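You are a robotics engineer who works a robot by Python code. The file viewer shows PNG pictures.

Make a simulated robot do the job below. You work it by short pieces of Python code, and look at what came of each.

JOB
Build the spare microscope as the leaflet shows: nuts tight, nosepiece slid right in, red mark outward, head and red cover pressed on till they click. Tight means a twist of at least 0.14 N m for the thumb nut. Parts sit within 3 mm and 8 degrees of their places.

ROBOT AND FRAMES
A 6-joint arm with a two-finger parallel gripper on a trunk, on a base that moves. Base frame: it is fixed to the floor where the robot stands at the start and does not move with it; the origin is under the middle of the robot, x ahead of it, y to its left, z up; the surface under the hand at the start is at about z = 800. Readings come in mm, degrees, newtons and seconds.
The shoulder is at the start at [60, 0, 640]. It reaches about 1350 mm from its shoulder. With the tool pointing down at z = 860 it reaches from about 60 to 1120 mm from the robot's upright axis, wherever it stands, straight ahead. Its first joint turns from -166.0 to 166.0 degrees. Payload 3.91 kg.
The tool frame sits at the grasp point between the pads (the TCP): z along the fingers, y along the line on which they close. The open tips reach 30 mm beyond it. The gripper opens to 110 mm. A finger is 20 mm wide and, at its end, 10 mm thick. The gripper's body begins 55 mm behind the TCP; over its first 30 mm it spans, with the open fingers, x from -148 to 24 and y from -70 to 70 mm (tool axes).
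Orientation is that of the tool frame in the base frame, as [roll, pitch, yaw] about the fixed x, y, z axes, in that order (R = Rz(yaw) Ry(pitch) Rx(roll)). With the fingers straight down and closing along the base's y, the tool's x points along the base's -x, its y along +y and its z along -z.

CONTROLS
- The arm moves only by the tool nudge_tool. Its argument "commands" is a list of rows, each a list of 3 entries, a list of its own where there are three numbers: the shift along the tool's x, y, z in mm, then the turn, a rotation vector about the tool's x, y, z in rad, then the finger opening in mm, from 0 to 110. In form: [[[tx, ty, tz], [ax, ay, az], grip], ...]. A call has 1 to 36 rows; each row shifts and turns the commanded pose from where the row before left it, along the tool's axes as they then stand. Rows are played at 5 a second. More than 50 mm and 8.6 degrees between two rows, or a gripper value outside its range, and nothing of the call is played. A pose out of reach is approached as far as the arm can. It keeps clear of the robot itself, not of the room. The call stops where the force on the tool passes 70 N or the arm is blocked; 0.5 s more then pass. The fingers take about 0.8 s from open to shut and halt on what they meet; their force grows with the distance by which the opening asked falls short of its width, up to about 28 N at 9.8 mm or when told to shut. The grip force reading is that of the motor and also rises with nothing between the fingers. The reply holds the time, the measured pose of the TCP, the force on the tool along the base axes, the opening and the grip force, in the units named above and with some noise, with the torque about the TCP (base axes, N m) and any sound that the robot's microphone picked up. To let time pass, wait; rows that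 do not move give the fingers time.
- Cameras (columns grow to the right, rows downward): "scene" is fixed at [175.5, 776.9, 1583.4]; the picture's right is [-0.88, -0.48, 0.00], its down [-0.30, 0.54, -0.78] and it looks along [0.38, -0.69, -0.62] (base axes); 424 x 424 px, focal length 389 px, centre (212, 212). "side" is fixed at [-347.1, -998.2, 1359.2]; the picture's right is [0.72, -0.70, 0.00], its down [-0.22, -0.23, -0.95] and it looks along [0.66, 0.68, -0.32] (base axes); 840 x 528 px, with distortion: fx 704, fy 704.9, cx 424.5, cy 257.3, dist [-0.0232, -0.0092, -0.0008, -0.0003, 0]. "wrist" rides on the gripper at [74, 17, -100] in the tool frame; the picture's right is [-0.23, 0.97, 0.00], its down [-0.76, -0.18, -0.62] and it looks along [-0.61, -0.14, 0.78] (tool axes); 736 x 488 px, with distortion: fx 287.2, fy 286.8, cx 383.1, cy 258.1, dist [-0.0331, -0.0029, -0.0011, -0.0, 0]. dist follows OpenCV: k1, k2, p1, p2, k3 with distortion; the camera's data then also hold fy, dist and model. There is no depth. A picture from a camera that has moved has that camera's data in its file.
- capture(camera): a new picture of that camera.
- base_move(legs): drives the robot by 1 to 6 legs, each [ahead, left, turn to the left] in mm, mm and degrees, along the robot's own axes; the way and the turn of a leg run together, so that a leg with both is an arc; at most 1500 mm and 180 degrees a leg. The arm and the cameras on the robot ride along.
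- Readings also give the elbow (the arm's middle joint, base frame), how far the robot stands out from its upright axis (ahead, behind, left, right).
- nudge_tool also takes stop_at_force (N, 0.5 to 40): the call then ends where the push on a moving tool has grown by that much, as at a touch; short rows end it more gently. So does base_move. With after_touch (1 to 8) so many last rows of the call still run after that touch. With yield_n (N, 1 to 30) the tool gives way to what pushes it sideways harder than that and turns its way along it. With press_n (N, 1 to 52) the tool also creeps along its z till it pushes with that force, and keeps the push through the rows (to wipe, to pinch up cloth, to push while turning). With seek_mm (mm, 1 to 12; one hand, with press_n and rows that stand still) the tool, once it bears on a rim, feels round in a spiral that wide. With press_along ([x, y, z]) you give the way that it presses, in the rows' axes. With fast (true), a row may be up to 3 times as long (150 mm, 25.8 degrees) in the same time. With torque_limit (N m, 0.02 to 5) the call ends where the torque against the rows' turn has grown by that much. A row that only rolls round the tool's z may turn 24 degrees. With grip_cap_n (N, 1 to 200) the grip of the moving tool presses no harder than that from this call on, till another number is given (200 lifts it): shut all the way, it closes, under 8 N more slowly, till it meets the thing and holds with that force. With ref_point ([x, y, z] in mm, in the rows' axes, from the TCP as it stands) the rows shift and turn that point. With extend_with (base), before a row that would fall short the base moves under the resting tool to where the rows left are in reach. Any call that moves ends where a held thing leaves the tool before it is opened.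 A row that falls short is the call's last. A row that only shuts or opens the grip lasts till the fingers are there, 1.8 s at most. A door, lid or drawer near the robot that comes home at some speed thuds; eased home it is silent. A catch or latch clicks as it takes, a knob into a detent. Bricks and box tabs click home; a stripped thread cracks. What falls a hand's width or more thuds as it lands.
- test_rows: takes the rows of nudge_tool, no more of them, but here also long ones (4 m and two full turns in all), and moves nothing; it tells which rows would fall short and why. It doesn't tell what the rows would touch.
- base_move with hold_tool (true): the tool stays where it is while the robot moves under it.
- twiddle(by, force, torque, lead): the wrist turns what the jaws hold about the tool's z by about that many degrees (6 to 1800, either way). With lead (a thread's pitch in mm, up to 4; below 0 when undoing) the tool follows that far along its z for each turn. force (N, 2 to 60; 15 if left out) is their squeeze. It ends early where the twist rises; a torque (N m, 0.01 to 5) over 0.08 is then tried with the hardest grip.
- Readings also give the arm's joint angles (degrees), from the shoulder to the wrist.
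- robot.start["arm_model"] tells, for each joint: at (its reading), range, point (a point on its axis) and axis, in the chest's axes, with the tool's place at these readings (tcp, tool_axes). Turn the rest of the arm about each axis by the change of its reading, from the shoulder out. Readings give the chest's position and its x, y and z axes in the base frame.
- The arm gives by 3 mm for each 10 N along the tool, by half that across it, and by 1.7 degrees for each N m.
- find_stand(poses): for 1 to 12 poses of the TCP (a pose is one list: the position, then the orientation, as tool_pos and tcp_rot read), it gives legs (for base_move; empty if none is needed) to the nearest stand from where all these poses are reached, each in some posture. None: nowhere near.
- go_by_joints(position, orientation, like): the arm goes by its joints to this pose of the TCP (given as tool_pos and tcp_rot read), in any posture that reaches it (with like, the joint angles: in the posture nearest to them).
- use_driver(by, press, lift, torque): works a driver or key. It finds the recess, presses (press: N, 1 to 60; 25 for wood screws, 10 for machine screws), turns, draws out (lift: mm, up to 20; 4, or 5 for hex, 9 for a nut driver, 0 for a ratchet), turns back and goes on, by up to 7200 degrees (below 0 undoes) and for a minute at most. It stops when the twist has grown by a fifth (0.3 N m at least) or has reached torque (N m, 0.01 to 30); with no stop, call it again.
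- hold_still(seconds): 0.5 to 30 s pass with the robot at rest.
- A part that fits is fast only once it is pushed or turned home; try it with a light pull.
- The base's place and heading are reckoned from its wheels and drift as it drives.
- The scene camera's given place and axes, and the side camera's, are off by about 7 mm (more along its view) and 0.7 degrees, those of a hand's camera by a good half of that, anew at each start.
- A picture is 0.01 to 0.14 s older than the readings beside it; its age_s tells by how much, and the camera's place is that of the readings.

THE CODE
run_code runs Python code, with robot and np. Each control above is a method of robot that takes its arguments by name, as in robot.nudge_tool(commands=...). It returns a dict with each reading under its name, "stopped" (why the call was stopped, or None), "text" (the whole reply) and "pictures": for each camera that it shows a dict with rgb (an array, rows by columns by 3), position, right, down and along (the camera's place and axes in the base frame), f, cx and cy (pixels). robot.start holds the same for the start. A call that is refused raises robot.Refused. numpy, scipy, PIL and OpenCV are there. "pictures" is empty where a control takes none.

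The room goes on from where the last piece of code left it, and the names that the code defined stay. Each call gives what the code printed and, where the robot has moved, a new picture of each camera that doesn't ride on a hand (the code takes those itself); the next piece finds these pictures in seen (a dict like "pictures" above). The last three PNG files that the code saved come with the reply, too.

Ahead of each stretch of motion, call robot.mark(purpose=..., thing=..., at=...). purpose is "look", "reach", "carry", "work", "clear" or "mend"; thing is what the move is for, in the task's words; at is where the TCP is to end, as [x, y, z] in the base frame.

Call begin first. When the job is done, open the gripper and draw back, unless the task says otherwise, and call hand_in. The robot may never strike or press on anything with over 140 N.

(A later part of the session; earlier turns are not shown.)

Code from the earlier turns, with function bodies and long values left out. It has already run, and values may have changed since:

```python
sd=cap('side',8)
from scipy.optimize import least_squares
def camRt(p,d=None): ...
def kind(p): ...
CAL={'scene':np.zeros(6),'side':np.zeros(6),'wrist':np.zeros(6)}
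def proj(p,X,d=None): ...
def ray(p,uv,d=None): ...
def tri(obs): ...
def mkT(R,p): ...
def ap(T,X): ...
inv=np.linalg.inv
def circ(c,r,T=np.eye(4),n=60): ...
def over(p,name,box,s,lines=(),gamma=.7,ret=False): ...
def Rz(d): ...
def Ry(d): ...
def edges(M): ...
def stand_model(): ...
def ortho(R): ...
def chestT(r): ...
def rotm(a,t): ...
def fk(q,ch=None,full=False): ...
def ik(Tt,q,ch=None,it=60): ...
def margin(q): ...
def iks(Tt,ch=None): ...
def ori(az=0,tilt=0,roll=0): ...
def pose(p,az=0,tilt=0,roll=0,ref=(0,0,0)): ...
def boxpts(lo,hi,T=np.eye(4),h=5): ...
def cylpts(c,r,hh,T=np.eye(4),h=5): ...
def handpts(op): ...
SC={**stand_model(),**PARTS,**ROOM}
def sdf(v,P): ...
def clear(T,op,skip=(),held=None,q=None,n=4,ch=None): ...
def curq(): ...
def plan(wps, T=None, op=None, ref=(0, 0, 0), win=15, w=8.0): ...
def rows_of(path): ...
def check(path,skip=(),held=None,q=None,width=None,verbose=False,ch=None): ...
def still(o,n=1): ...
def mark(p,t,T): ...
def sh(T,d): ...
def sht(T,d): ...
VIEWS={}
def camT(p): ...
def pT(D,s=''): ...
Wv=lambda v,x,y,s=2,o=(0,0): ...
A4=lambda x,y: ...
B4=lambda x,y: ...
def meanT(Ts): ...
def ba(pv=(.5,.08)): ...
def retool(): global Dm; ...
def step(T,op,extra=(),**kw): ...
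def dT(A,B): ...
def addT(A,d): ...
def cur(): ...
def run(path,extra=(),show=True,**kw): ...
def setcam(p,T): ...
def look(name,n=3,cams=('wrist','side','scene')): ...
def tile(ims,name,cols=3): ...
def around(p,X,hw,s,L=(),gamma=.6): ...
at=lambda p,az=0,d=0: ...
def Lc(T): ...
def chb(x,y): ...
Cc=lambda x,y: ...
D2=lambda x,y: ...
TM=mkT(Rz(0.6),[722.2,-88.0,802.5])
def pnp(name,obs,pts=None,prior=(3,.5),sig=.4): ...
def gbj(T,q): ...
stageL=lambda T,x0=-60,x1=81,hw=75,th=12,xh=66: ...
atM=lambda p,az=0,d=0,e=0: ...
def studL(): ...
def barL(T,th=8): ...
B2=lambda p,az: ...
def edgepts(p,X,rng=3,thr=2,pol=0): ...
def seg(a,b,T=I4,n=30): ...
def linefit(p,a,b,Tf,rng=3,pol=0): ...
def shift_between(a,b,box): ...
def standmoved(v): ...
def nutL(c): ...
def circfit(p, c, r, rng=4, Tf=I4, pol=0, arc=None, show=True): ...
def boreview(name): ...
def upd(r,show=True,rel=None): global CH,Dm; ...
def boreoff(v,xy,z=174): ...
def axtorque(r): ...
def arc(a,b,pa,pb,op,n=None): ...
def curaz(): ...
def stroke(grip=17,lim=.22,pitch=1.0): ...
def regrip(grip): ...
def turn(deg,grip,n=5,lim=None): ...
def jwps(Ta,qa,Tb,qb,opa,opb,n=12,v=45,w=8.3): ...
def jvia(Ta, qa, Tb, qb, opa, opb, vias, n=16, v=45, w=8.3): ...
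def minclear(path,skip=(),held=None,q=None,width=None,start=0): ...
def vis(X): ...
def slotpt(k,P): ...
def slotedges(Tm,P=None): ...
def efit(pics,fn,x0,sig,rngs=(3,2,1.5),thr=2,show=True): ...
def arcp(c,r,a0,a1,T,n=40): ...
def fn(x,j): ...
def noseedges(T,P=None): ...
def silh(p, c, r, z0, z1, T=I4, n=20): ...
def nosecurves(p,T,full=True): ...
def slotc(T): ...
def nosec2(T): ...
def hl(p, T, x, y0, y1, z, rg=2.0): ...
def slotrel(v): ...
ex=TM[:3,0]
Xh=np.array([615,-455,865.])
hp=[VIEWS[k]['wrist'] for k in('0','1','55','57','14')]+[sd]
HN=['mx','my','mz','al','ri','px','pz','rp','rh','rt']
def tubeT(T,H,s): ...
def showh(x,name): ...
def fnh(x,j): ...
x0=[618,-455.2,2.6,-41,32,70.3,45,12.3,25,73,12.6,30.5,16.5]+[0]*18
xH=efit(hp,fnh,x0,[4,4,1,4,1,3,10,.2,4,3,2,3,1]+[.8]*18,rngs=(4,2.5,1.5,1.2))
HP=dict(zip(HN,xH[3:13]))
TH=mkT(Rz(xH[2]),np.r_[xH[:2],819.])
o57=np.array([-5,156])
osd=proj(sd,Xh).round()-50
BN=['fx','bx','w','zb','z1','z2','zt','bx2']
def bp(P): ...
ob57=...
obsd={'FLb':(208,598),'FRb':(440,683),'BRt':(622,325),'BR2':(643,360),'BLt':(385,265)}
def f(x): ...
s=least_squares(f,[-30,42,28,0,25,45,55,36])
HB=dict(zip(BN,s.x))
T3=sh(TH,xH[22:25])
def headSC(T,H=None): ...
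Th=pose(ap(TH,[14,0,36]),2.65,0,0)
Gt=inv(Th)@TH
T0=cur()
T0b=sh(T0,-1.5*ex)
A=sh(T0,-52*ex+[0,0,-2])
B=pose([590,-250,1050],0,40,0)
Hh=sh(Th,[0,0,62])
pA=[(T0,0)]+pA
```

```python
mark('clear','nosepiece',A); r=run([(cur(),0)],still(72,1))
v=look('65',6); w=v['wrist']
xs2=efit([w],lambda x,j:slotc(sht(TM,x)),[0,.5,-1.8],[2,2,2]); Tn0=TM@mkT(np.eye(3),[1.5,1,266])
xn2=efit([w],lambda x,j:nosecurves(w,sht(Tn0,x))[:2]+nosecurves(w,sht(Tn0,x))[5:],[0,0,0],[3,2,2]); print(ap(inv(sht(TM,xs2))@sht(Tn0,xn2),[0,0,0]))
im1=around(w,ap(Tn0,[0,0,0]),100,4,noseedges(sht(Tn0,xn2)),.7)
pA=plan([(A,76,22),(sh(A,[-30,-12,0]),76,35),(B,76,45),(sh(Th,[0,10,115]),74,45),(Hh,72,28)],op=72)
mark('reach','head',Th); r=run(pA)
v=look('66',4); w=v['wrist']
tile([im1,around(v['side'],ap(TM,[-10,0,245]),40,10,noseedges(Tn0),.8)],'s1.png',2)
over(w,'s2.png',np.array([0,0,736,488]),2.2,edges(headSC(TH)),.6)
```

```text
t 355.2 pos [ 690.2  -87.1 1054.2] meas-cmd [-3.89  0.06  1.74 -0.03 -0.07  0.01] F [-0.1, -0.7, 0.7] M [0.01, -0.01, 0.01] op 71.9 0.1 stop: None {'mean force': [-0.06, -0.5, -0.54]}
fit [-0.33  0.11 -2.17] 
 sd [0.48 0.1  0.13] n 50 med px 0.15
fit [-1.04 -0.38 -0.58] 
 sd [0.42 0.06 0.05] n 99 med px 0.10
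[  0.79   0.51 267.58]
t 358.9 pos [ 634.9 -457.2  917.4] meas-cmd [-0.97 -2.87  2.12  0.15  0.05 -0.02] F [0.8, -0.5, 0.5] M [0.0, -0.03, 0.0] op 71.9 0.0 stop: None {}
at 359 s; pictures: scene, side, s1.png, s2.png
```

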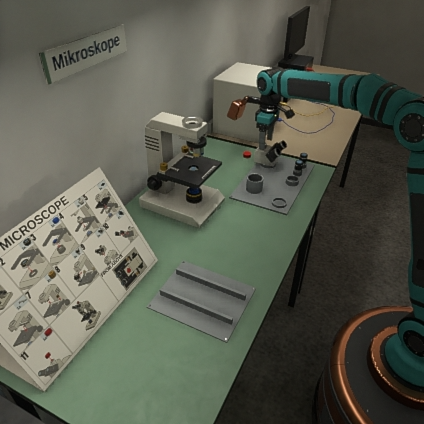

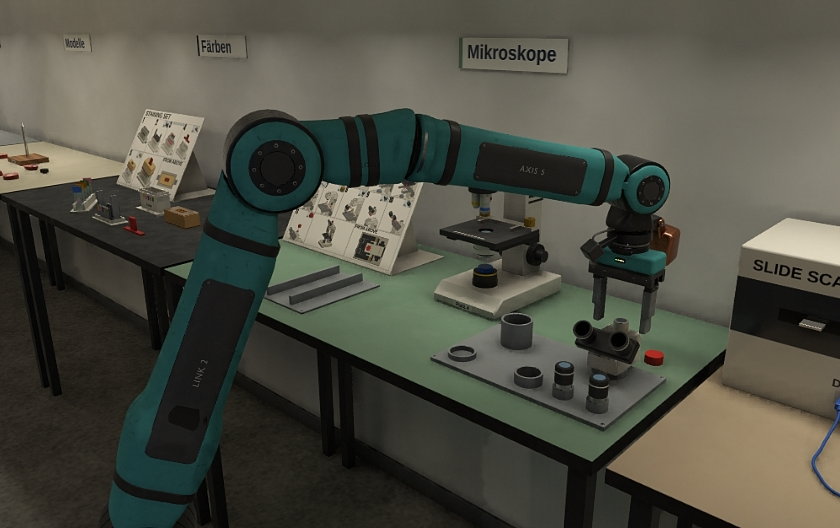

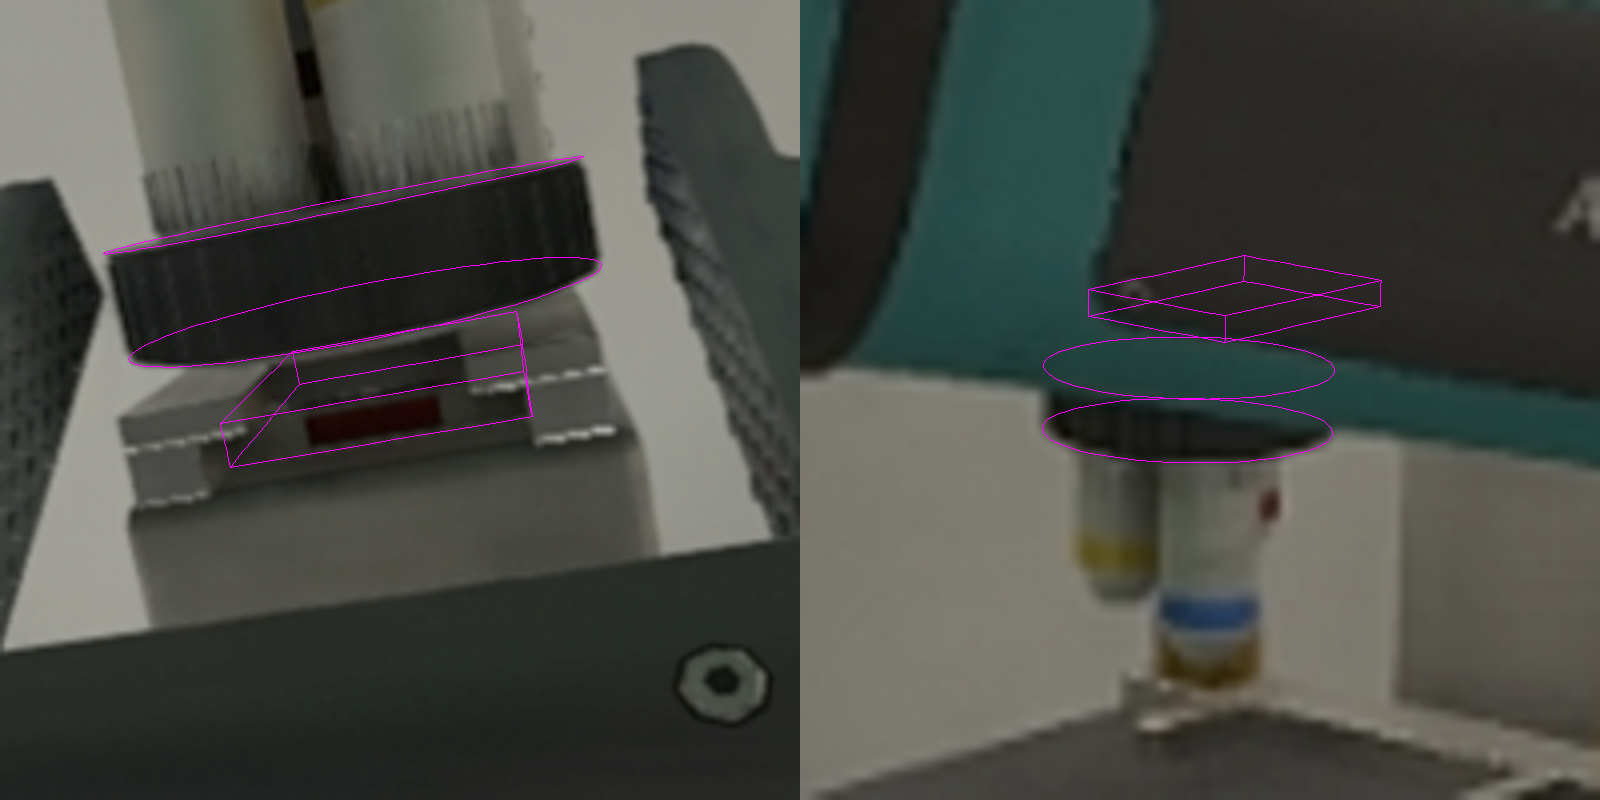

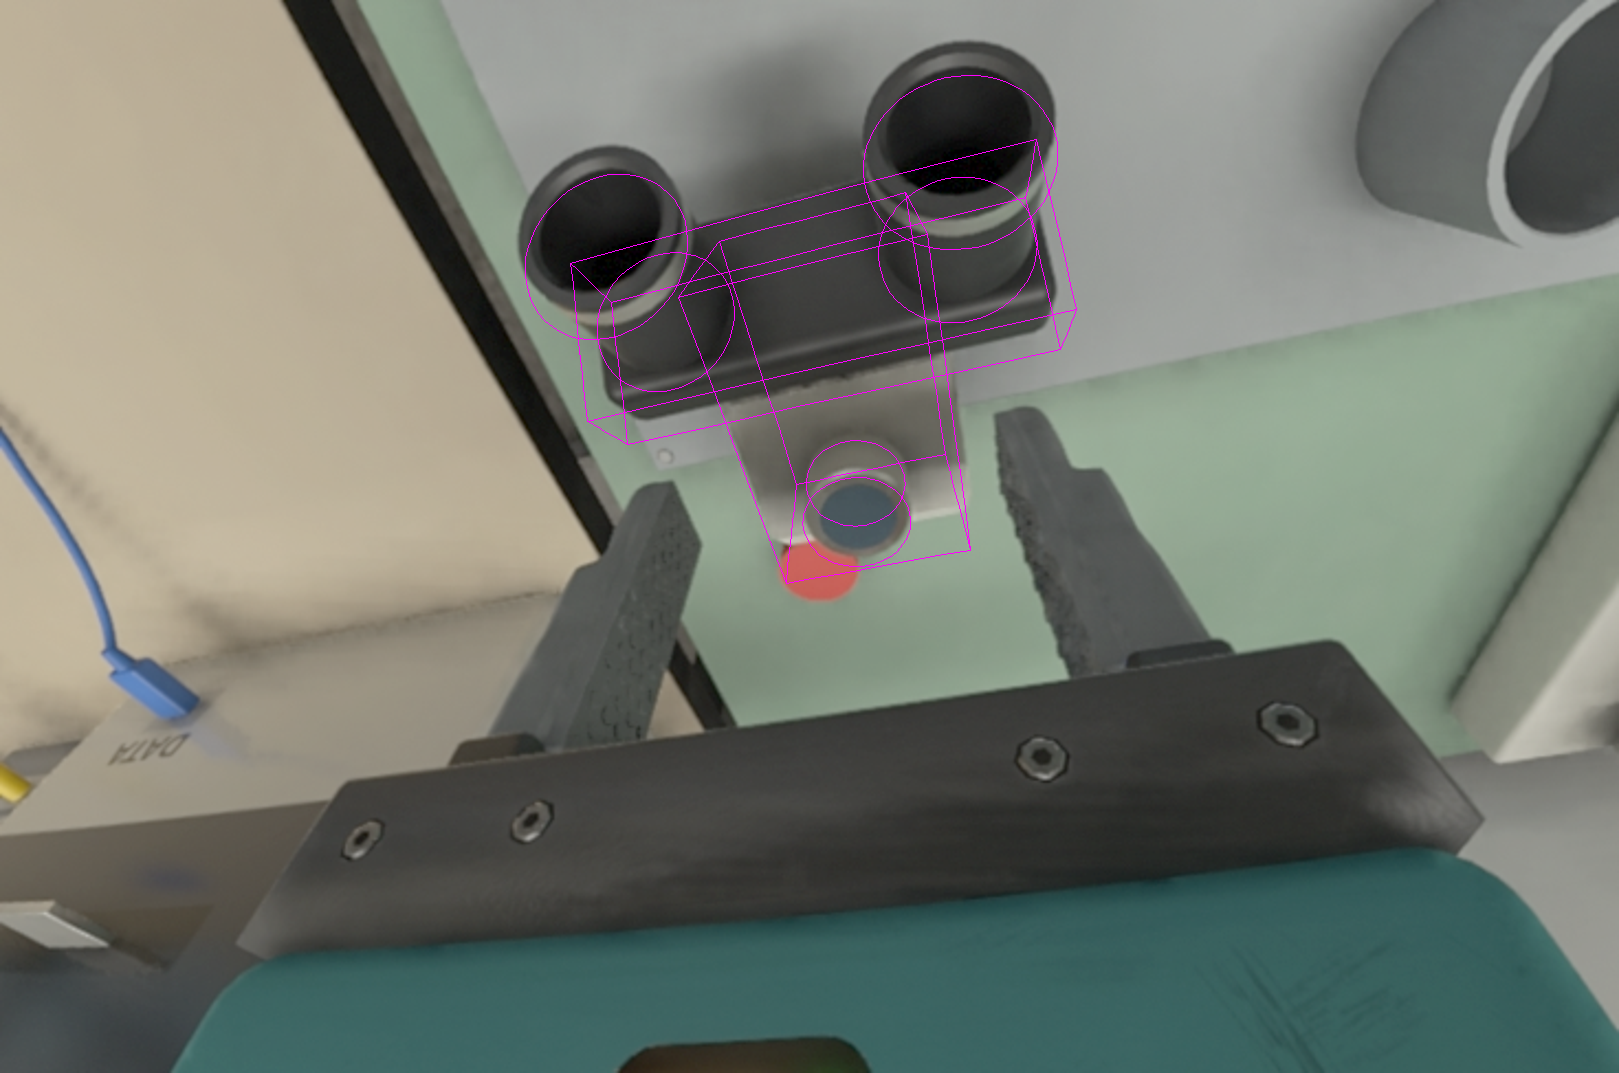

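```python
hp=[VIEWS[k]['wrist'] for k in('0','1','55','57','14')]+[sd,VIEWS['66']['wrist']]
HN=['mx','my','mz','al','ri','px','pz','rp','rh','rt','ro','c','rg']; nh=3+len(HN)
def fnh(x,j):
    T=mkT(Rz(x[2]),np.r_[x[:2],819.]+x[nh+3*j:nh+3+3*j]); H=dict(zip(HN,x[3:nh])); p=hp[j]; L=[]
    for s in (1,-1):
        Tt=tubeT(T,H,s)
        if s==-1 and j in(3,4): continue
        t=ap(inv(Tt),camRt(p,CAL[kind(p)])[1]); a=np.degrees(np.arctan2(t[1],t[0]))
        if j!=0: L+=[arcp([0,0,-H['c']],H['ri'],a+(100 if j in(2,3,4) else 0),a+(260 if j in(2,3,4) else 360),Tt,40)]
        L+=[arcp([0,0,-.3],H['ro'],a+100,a+260,Tt,30)]
        if j in(2,3,4): L+=silh(p,[0,0],H['rt'],-9,-23,Tt,12)
    if j in(1,5): L+=silh(p,[H['px'],0],H['rp'],H['pz']-3,H['pz']-12,T,8)
    if j in(1,5): L+=[arcp([H['px'],0,H['pz']],H['rp']-.3,*{0:(-140,20),1:(-110,40),5:(-50,100)}[j],T,20)]
    if j in(0,5,6,7): L+=[circ([H['px'],0,H['pz']],H['rg'],T,50)]
    if j in(2,3): L+=silh(p,[0,0],H['rh'],-9,-3,T,8)+[arcp([0,0,-11.5],H['rh'],65,205,T)]
    if j==5: L+=silh(p,[0,0],H['rh'],-10,-5,T,5)
    return L
x0=[619.3,-455.4,2.65,-44.3,32,71.9,44.5,12,23.6,72.5,12.6,29.3,15.3,15.2,1.5,9.5]+[0]*18+[-2,0,0]
xH=efit(hp,fnh,x0,[2,2,1,2,1,2,3,.5,2,2,1,1,1,1,1,1]+[.8]*18+[2,2,2],rngs=(3,2,1.5,1.2))
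HP=dict(zip(HN,xH[3:nh])); TH=mkT(Rz(xH[2]),np.r_[xH[:2],819.]); print({k:round(float(x),2) for k,x in HP.items()})
tile([around(p,Xh+[-10,0,5],hw,260/hw,fnh(xH,j),.55) for j,(p,hw) in enumerate(zip(hp,(60,85,110,130,70,45)))],'s1.png',3)
over(hp[6],'s2.png',np.array([210,0,510,290]),5,fnh(xH,6),.6)
```

```text
fit [ 618.34 -455.32    2.83  -44.78   32.18   71.27   46.08   12.16   26.56   72.04   11.66   29.21   15.25   14.27    1.13    9.15   -1.09   -0.44
   -0.03    0.55   -0.03    0.78    0.45    0.52   -0.64   -0.37   -0.37   -0.2     0.38   -0.24   -0.46   -0.05    0.55    0.88   -2.16    0.16
   -1.5 ] 
 sd [0.46 0.39 0.05 0.16 0.07 0.21 0.33 0.05 0.21 0.25 0.17 0.09 0.05 0.14 0.11 0.05 0.44 0.55 0.62 0.53 0.48 0.32 0.42 0.42 0.14 0.4  0.43 0.1  0.7
 0.39 0.3  0.68 0.53 0.4  0.4  0.38 0.38] n 942 med px 0.19
{'mx': -44.78, 'my': 32.18, 'mz': 71.27, 'al': 46.08, 'ri': 12.16, 'px': 26.56, 'pz': 72.04, 'rp': 11.66, 'rh': 29.21, 'rt': 15.25, 'ro': 14.27, 'c': 1.13, 'rg': 9.15}
at 359 s; pictures: s1.png, s2.png
```

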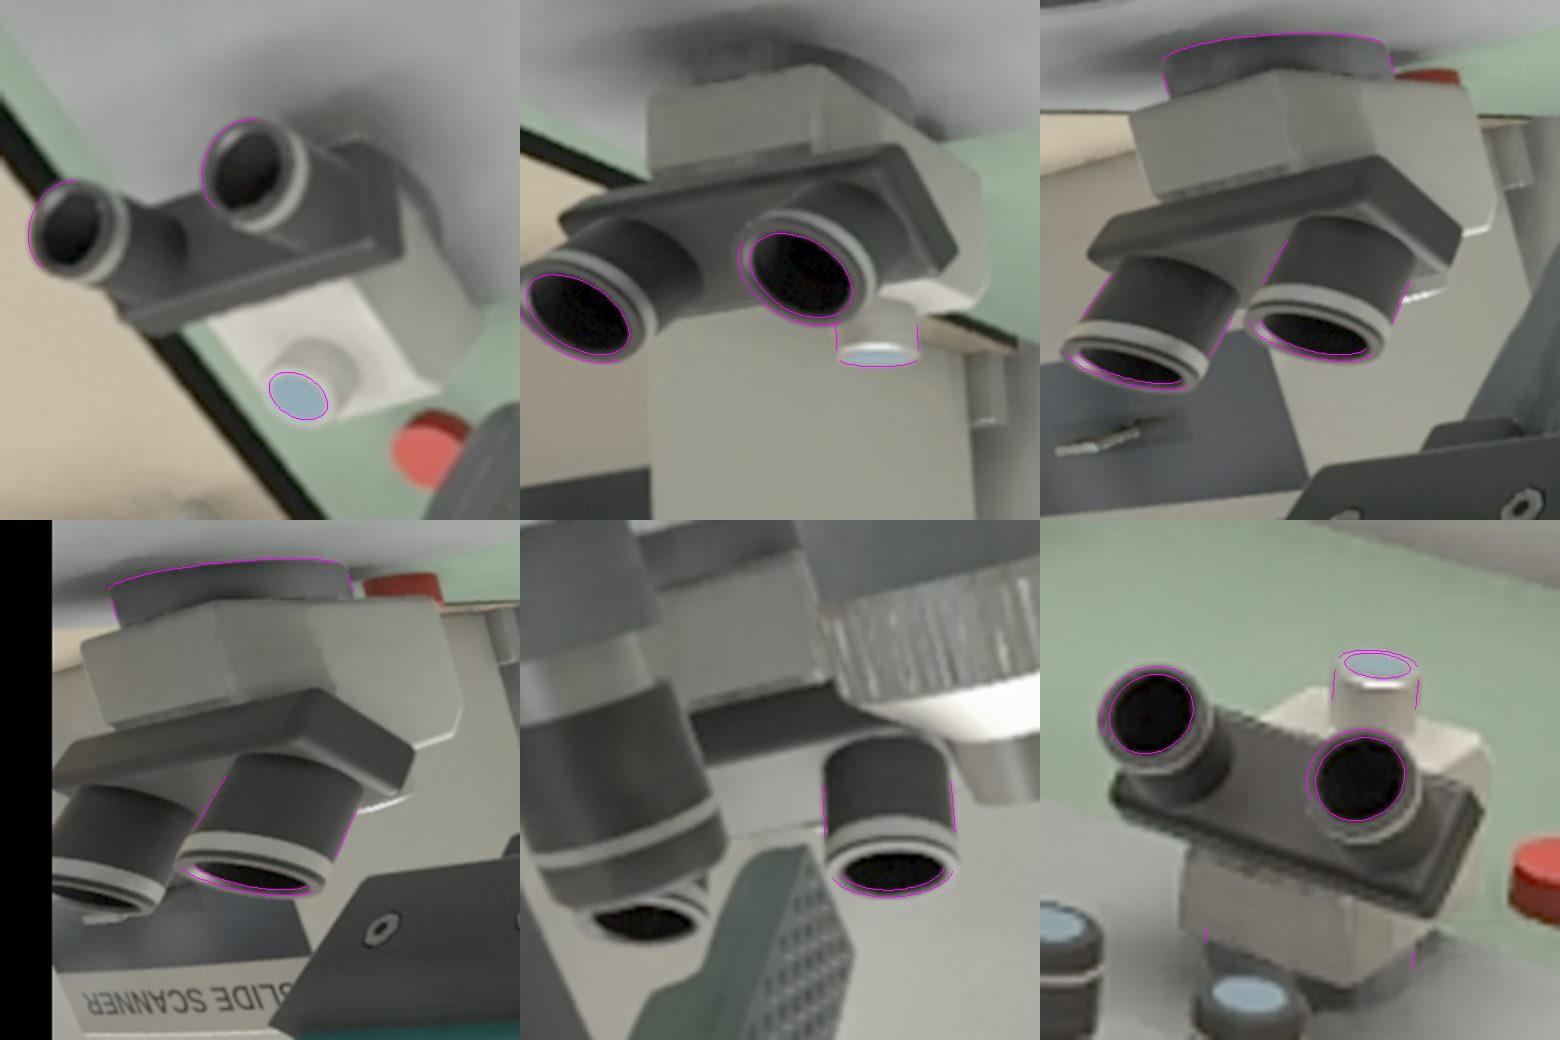

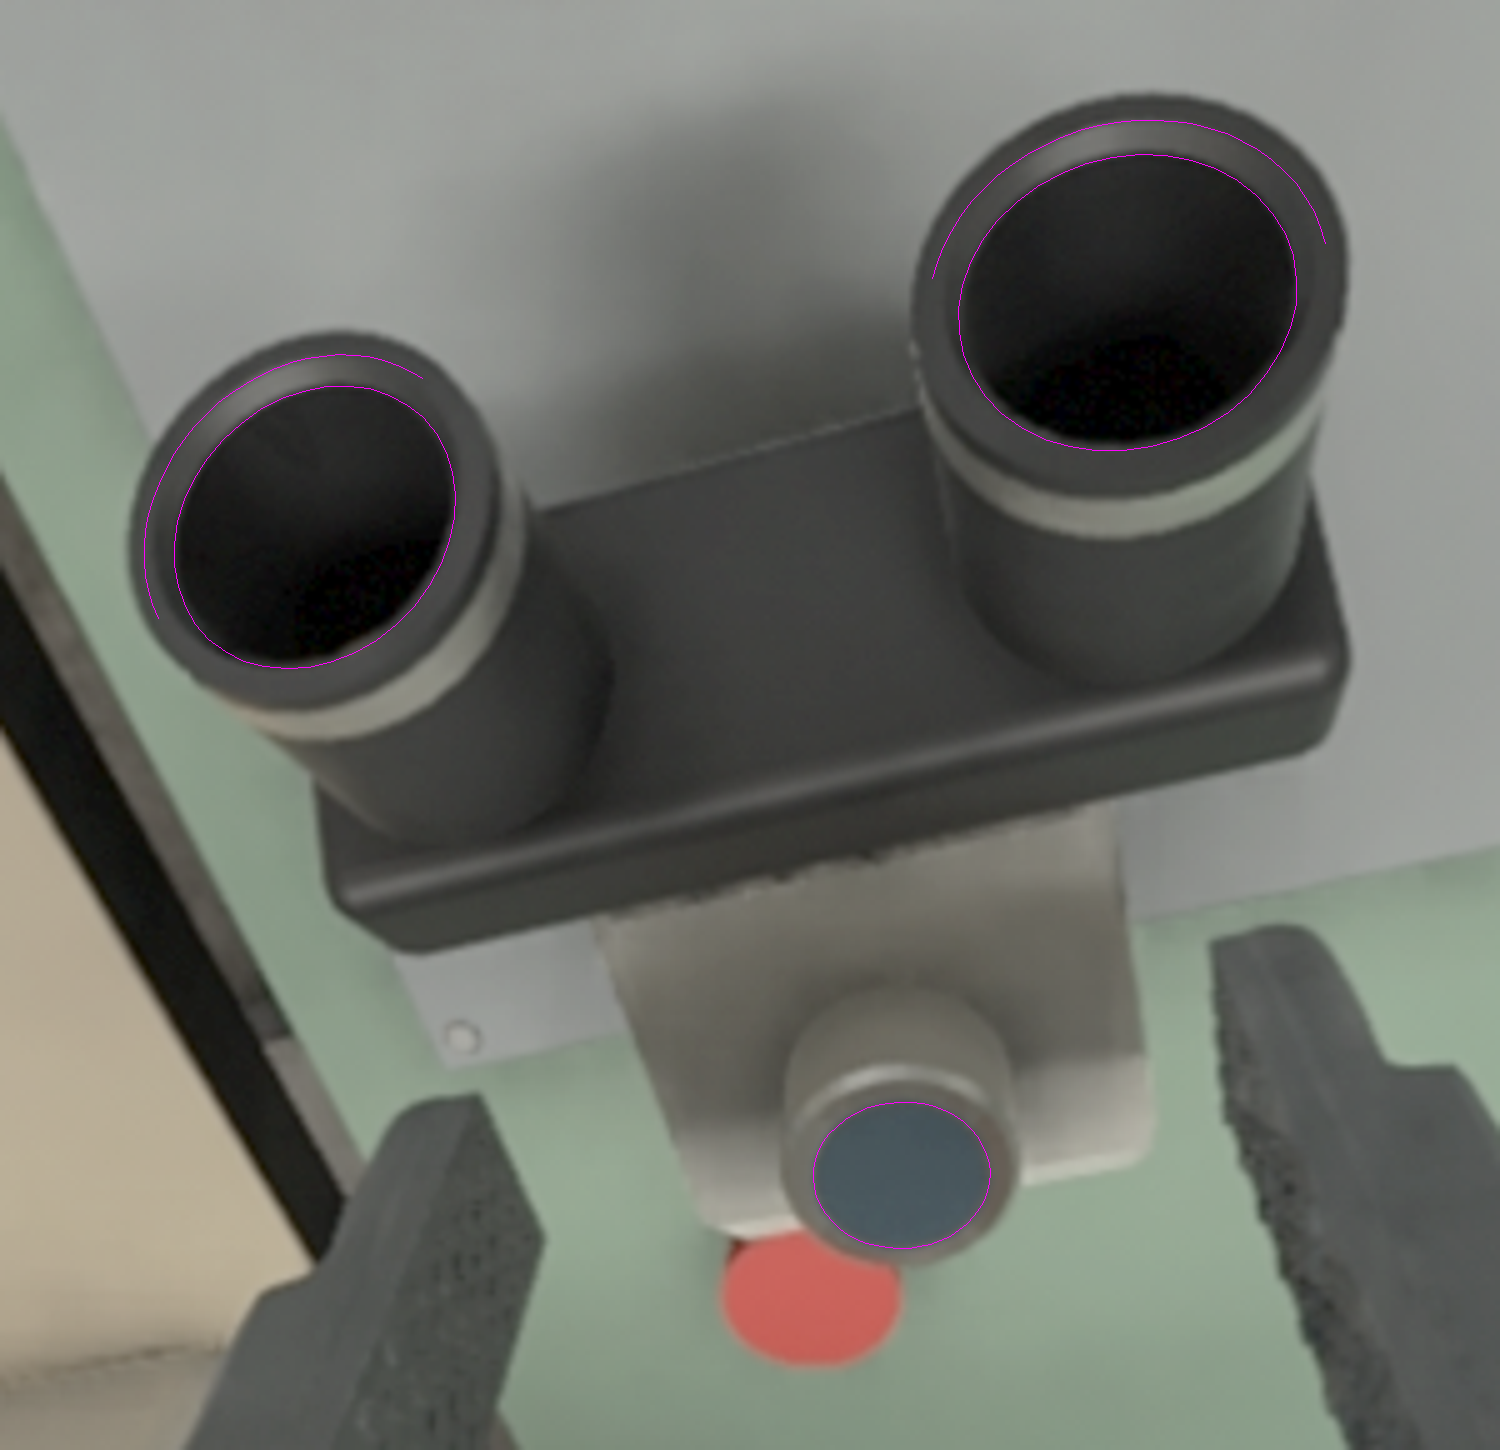

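```python
x0=xH.copy(); x0[[6,7,13,14]]=[45,12,15.4,1.8]; x0[nh:nh+18]=0
xH=efit(hp,fnh,x0,[2,2,1,2,1,2,.05,.5,2,2,1,1,1,.1,1,1]+[.8]*18+[2,2,2],rngs=(2,1.5,1.5,1.2))
HP=dict(zip(HN,xH[3:nh])); TH=mkT(Rz(xH[2]),np.r_[xH[:2],819.]); print({k:round(float(x),2) for k,x in HP.items()})
THc=sh(TH,xH[-3:]); SC.update(headSC(THc)); SC['headH']=('c',np.array([0,0,-12]),29.5,12,THc)
def headcurves(p,T,H=None):
    H=H or HP; L=[circ([H['px'],0,H['pz']],H['rg'],T,50)]
    for s in(1,-1):
        Tt=tubeT(T,H,s); t=ap(inv(Tt),camRt(p,CAL[kind(p)])[1]); a=np.degrees(np.arctan2(t[1],t[0]))
        L+=[circ([0,0,-H['c']],H['ri'],Tt,50),arcp([0,0,-.3],H['ro'],a+100,a+260,Tt,30)]
    return L
Th=pose(ap(THc,[12,0,35.5]),xH[2],0,0)
p=plan([(Th,68,17)],win=12); check(p)
r=run(p); v=look('67',4); w=v['wrist']
x=efit([w],lambda x,j:headcurves(w,addT(THc,x)),[0]*6,[2,2,2,.3,.3,.5],rngs=(5,3,1.5)); THc=addT(THc,x); pT(inv(cur())@THc)
over(w,'s1.png',np.array([0,0,736,488]),2.2,headcurves(w,THc),.6)
```

```text
fit [ 617.84 -454.86    2.8   -44.59   31.93   71.35   44.98   11.75   25.97   72.77   12.26   29.05   15.16   15.46    1.37    9.      0.11   -0.49
   -0.12    0.36   -0.21    0.13   -0.19    1.05   -0.3    -0.73    0.19    0.03    0.33   -0.28   -0.86    0.09   -0.15    0.17   -2.39   -0.07
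   -0.31] 
 sd [0.45 0.38 0.04 0.14 0.06 0.18 0.05 0.03 0.18 0.23 0.17 0.09 0.05 0.06 0.08 0.05 0.42 0.53 0.6  0.49 0.45 0.3  0.41 0.41 0.13 0.4  0.42 0.1  0.7
 0.39 0.3  0.67 0.52 0.4  0.4  0.37 0.33] n 1041 med px 0.14
{'mx': -44.59, 'my': 31.93, 'mz': 71.35, 'al': 44.98, 'ri': 11.75, 'px': 25.97, 'pz': 72.77, 'rp': 12.26, 'rh': 29.05, 'rt': 15.16, 'ro': 15.46, 'c': 1.37, 'rg': 9.0}
rows 5 ikerr 0.0000 jointmargin 37 maxdq 2 qend [ 27.  18.   0.  91.  -0.  71. -30.] [(3.5, 5, 'fL', 'head2'), (3.5, 5, 'fR', 'head2'), (6.7, 2, 'fL', 'head'), (7.1, 5, 'fL', 'headH'), (7.1, 5, 'fR', 'headH'), (7.5, 5, 'fR', 'head')]
t 360.3 pos [ 627.  -454.2  854.2] meas-cmd [-1.78 -2.13  2.07  0.24  0.2   0.26] F [2.0, -0.2, 1.2] M [-0.03, 0.04, 0.01] op 69.3 0.0 stop: None {}
fit [ 0.35 -0.33 -0.08 -0.1  -0.05 -0.08] 
 sd [0.3  0.2  0.23 0.19 0.27 0.06] n 44 med px 0.42
 [11.17 -0.54 35.62] [ 179.79    0.18 -179.7 ]
at 360 s; pictures: scene, side, s1.png
```

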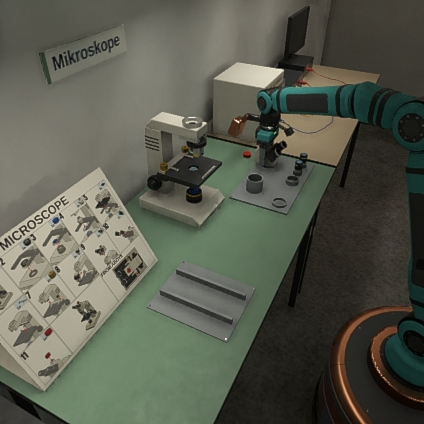

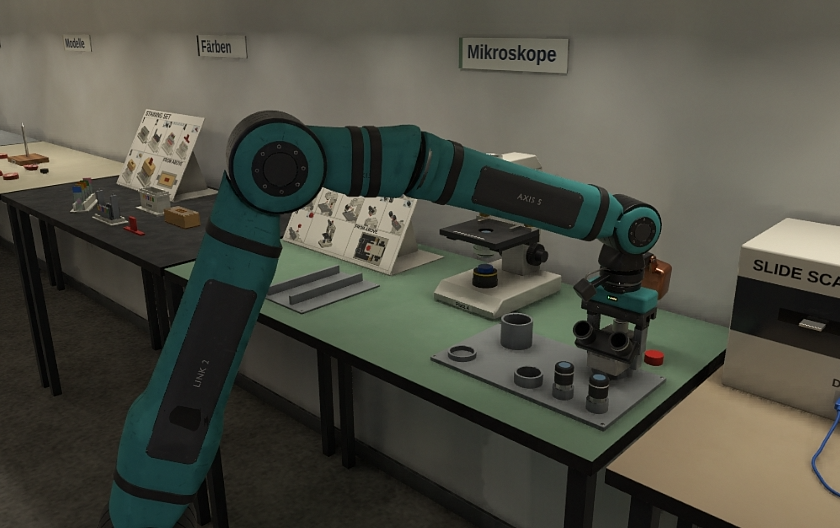

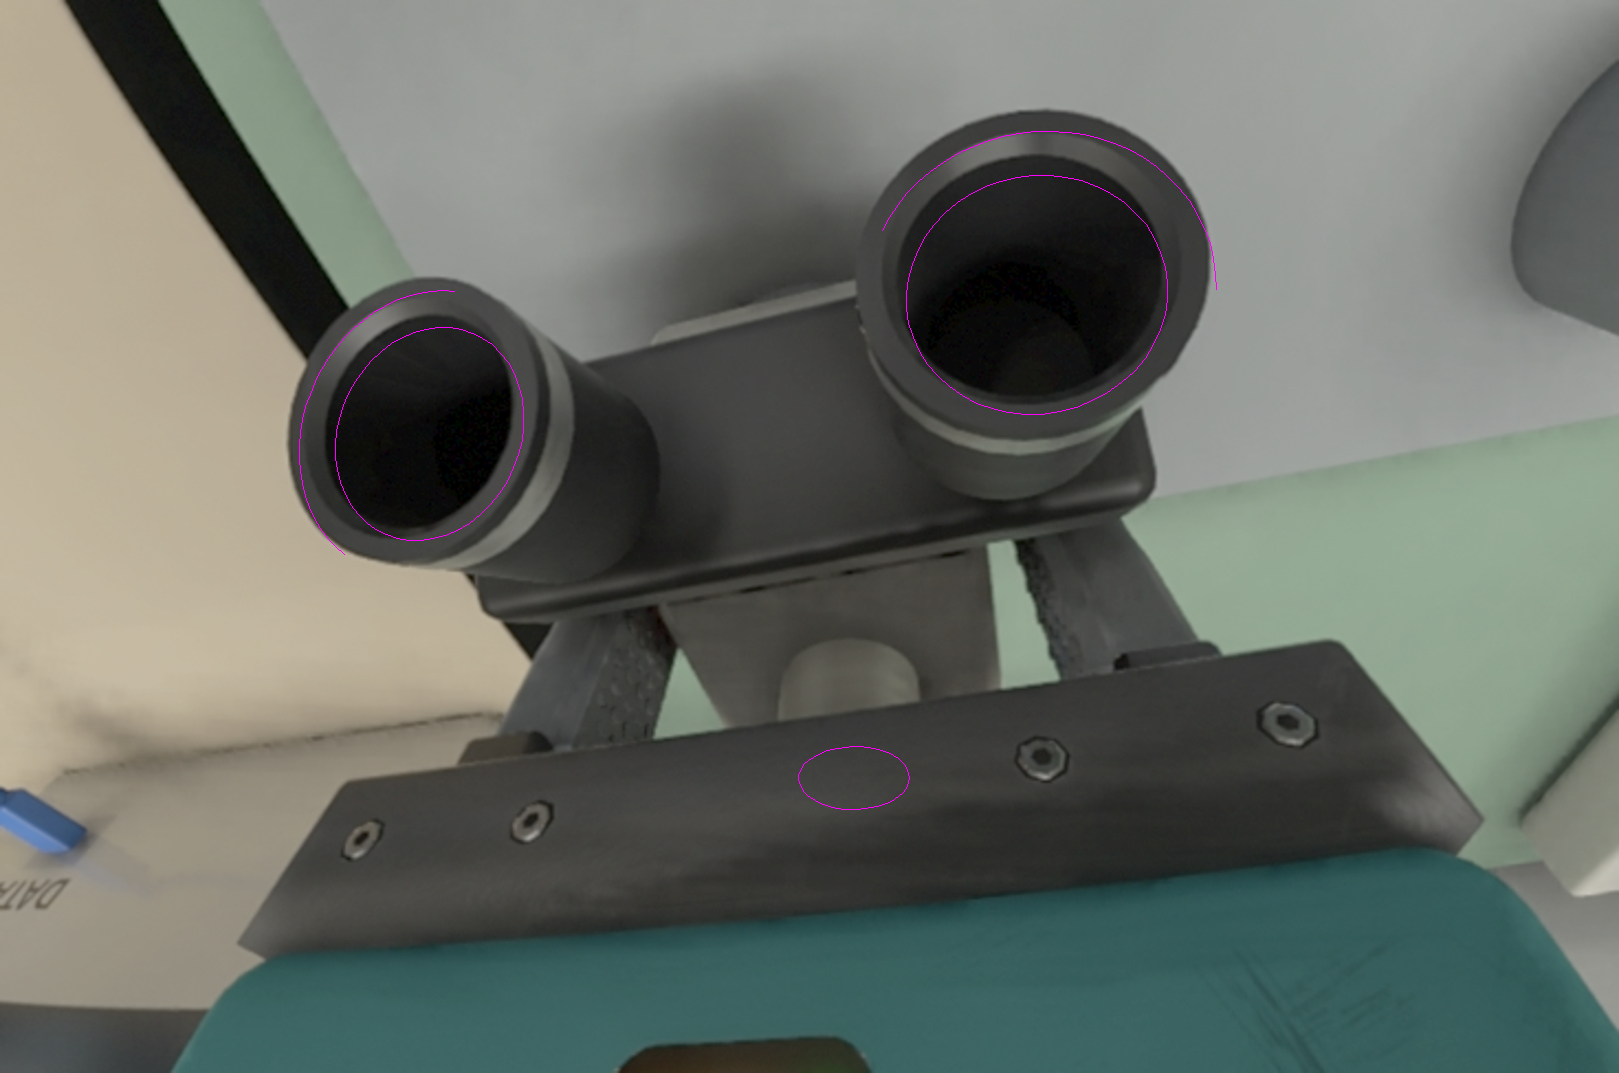

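```python
hc=lambda p,T:headcurves(p,T)[1:]+silh(p,[HP['px'],0],HP['rp'],56.5,59.5,T,6)
x=efit([w],lambda x,j:hc(w,addT(THc,x)),[-1.7,0,0,0,0,0],[2,2,2,.3,.3,.5],rngs=(4,3,1.5,1.5)); THc=addT(THc,x); Gh=inv(cur())@THc; pT(Gh)
dy=ap(Gh,[13,0,30])[1]+.3; print(dy)
r=step(sht(cur(),[0,dy*.7 if abs(dy)>.4 else 0,0]),0,still(0,1))
v=look('68',4); w=v['wrist']
x=efit([w],lambda x,j:hc(w,addT(THc,x)),[0,0,0,0,0,0],[2,2,2,.3,.3,.5],rngs=(7,4,2,1.5)); THc=addT(THc,x); G=inv(cur())@THc; pT(G); pT(THc)
over(w,'s1.png',np.array([0,0,736,488]),2.2,hc(w,THc),.6)
```

```text
fit [-1.89 -0.31 -0.41  0.11  0.24  0.31] 
 sd [0.16 0.08 0.12 0.08 0.14 0.03] n 172 med px 0.14
 [13.07 -0.75 36.03] [179.91  -0.05 179.99]
-0.4011124764772889
t 361.1 pos [ 626.  -454.4  853.7] meas-cmd [-2.97 -2.04  1.51  0.14  0.17  0.07] F [0.8, 0.9, 2.9] M [0.21, 0.07, -0.05] op 55.9 28.6 stop: None {}
fit [-1.37  0.28  0.18  0.05  0.1  -0.12] 
 sd [0.15 0.08 0.11 0.07 0.13 0.03] n 172 med px 0.10
 [13.36 -0.25 35.38] [-179.96   -0.14  179.98]
 [ 612.54 -455.29  818.38] [0.07 0.28 2.92]
at 361 s; pictures: scene, side, s1.png
```

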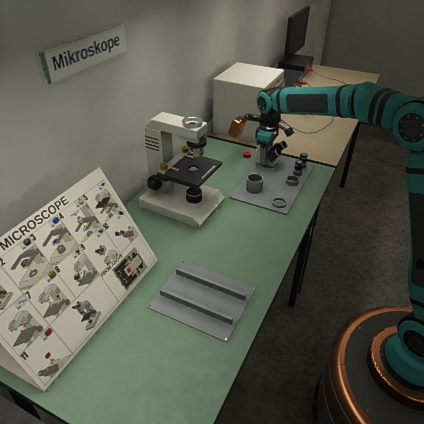

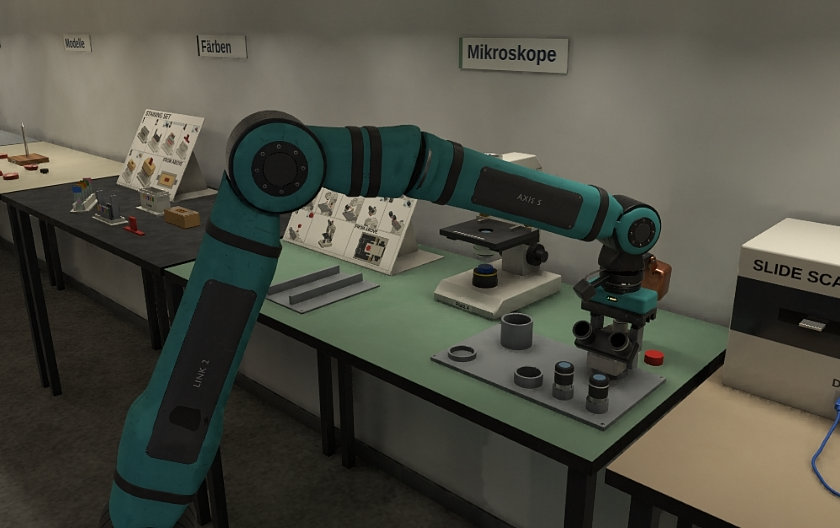

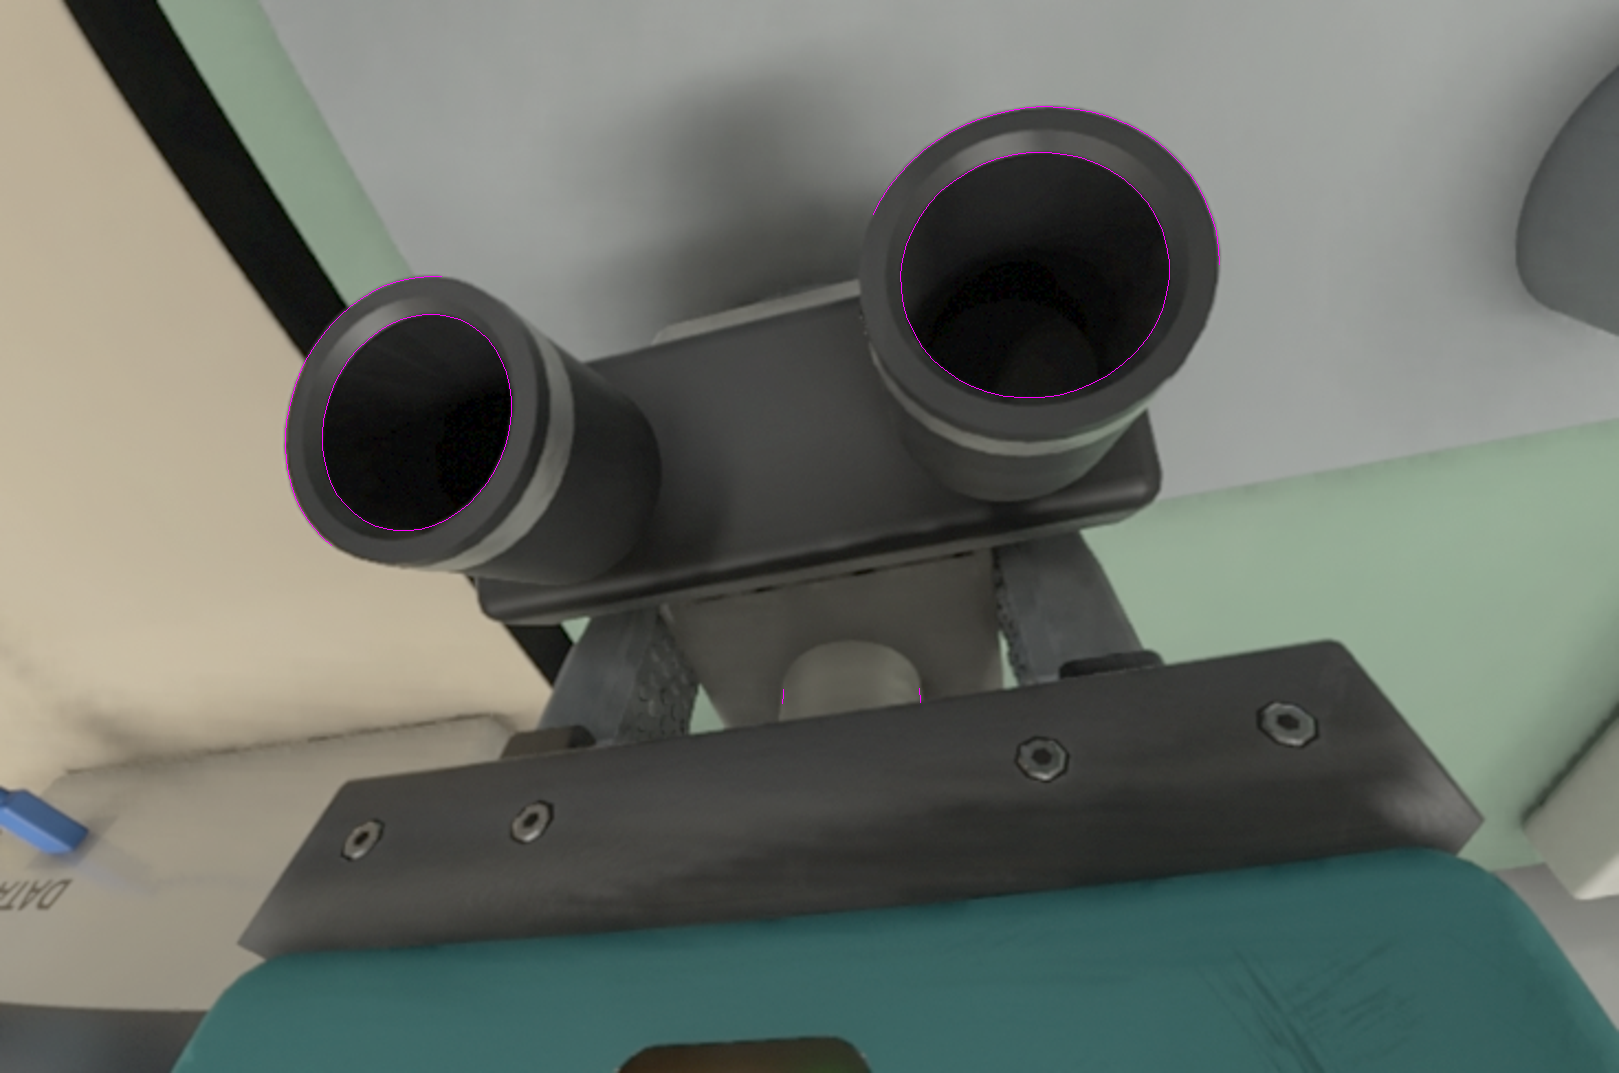

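```python
for k in headSC(TH): SC.pop(k,None)
def scpts(D): return np.vstack([boxpts(v_[1],v_[2],v_[3]) if v_[0]=='b' else cylpts(v_[1],v_[2],v_[3],v_[4]) for v_ in D.values()])
heldH=np.vstack([scpts(headSC(G)),cylpts([0,0,-12],22,12,G)])
T0=cur(); T1=atM([-4,-118,308+28],0)
p=plan([(sh(T0,[0,0,8]),0,5),(sh(T0,[0,0,45]),0,20),(atM([-45,-235,270],1),0,45),(T1,0,35)],op=0,win=15)
check(p,held=heldH,width=56,skip=('headH',)); m=minclear(p,held=heldH,width=56,start=5); print(m)
if m[0]>20:
    mark('carry','head',atM([0,0,308],0)); r=run(p); v=look('69',6); w=v['wrist']; pT(inv(TM)@cur()@G)
    x=efit([w],lambda x,j:hc(w,addT(cur()@G,x)),[0]*6,[2,2,2,.5,.5,.5],rngs=(4,2,1.5))
    over(w,'s1.png',np.array([0,0,736,488]),2.2,hc(w,cur()@G)+[circ([0,0,308],28,TM),circ([0,0,308],20,TM)],.6)
    around(v['side'],ap(TM,[0,-60,330]),70,10,[circ([0,0,308],28,TM),circ([0,0,-10],20,cur()@G)],.8).save('s2.png')
```

```text
rows 15 ikerr 0.0001 jointmargin 7 maxdq 5 qend [  7.  24.   0.  48.  -0. 108.  -7.] [(-1.2, 0, 'held', 'tray'), (4.3, 0, 'held', 'table'), (16.2, 0, 'fL', 'tray'), (16.2, 0, 'fR', 'tray'), (21.7, 0, 'fL', 'table'), (21.7, 0, 'fR', 'table')]
(58.3, 'held', 'headH', 5)
t 364.6 pos [ 733.3 -203.8 1174.2] meas-cmd [-1.57 -0.61  2.35  0.06 -0.07 -0.03] F [-0.9, 0.7, -5.1] M [0.02, -0.05, -0.01] op 55.9 27.9 stop: None {}
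 [  -3.3  -116.22  336.29] [-0.08 -0.21 -0.1 ]
fit [-0.14 -0.08 -0.12 -0.08  0.16  0.  ] 
 sd [0.19 0.09 0.14 0.09 0.17 0.03] n 167 med px 0.18
at 365 s; pictures: scene, side, s1.png, s2.png
```

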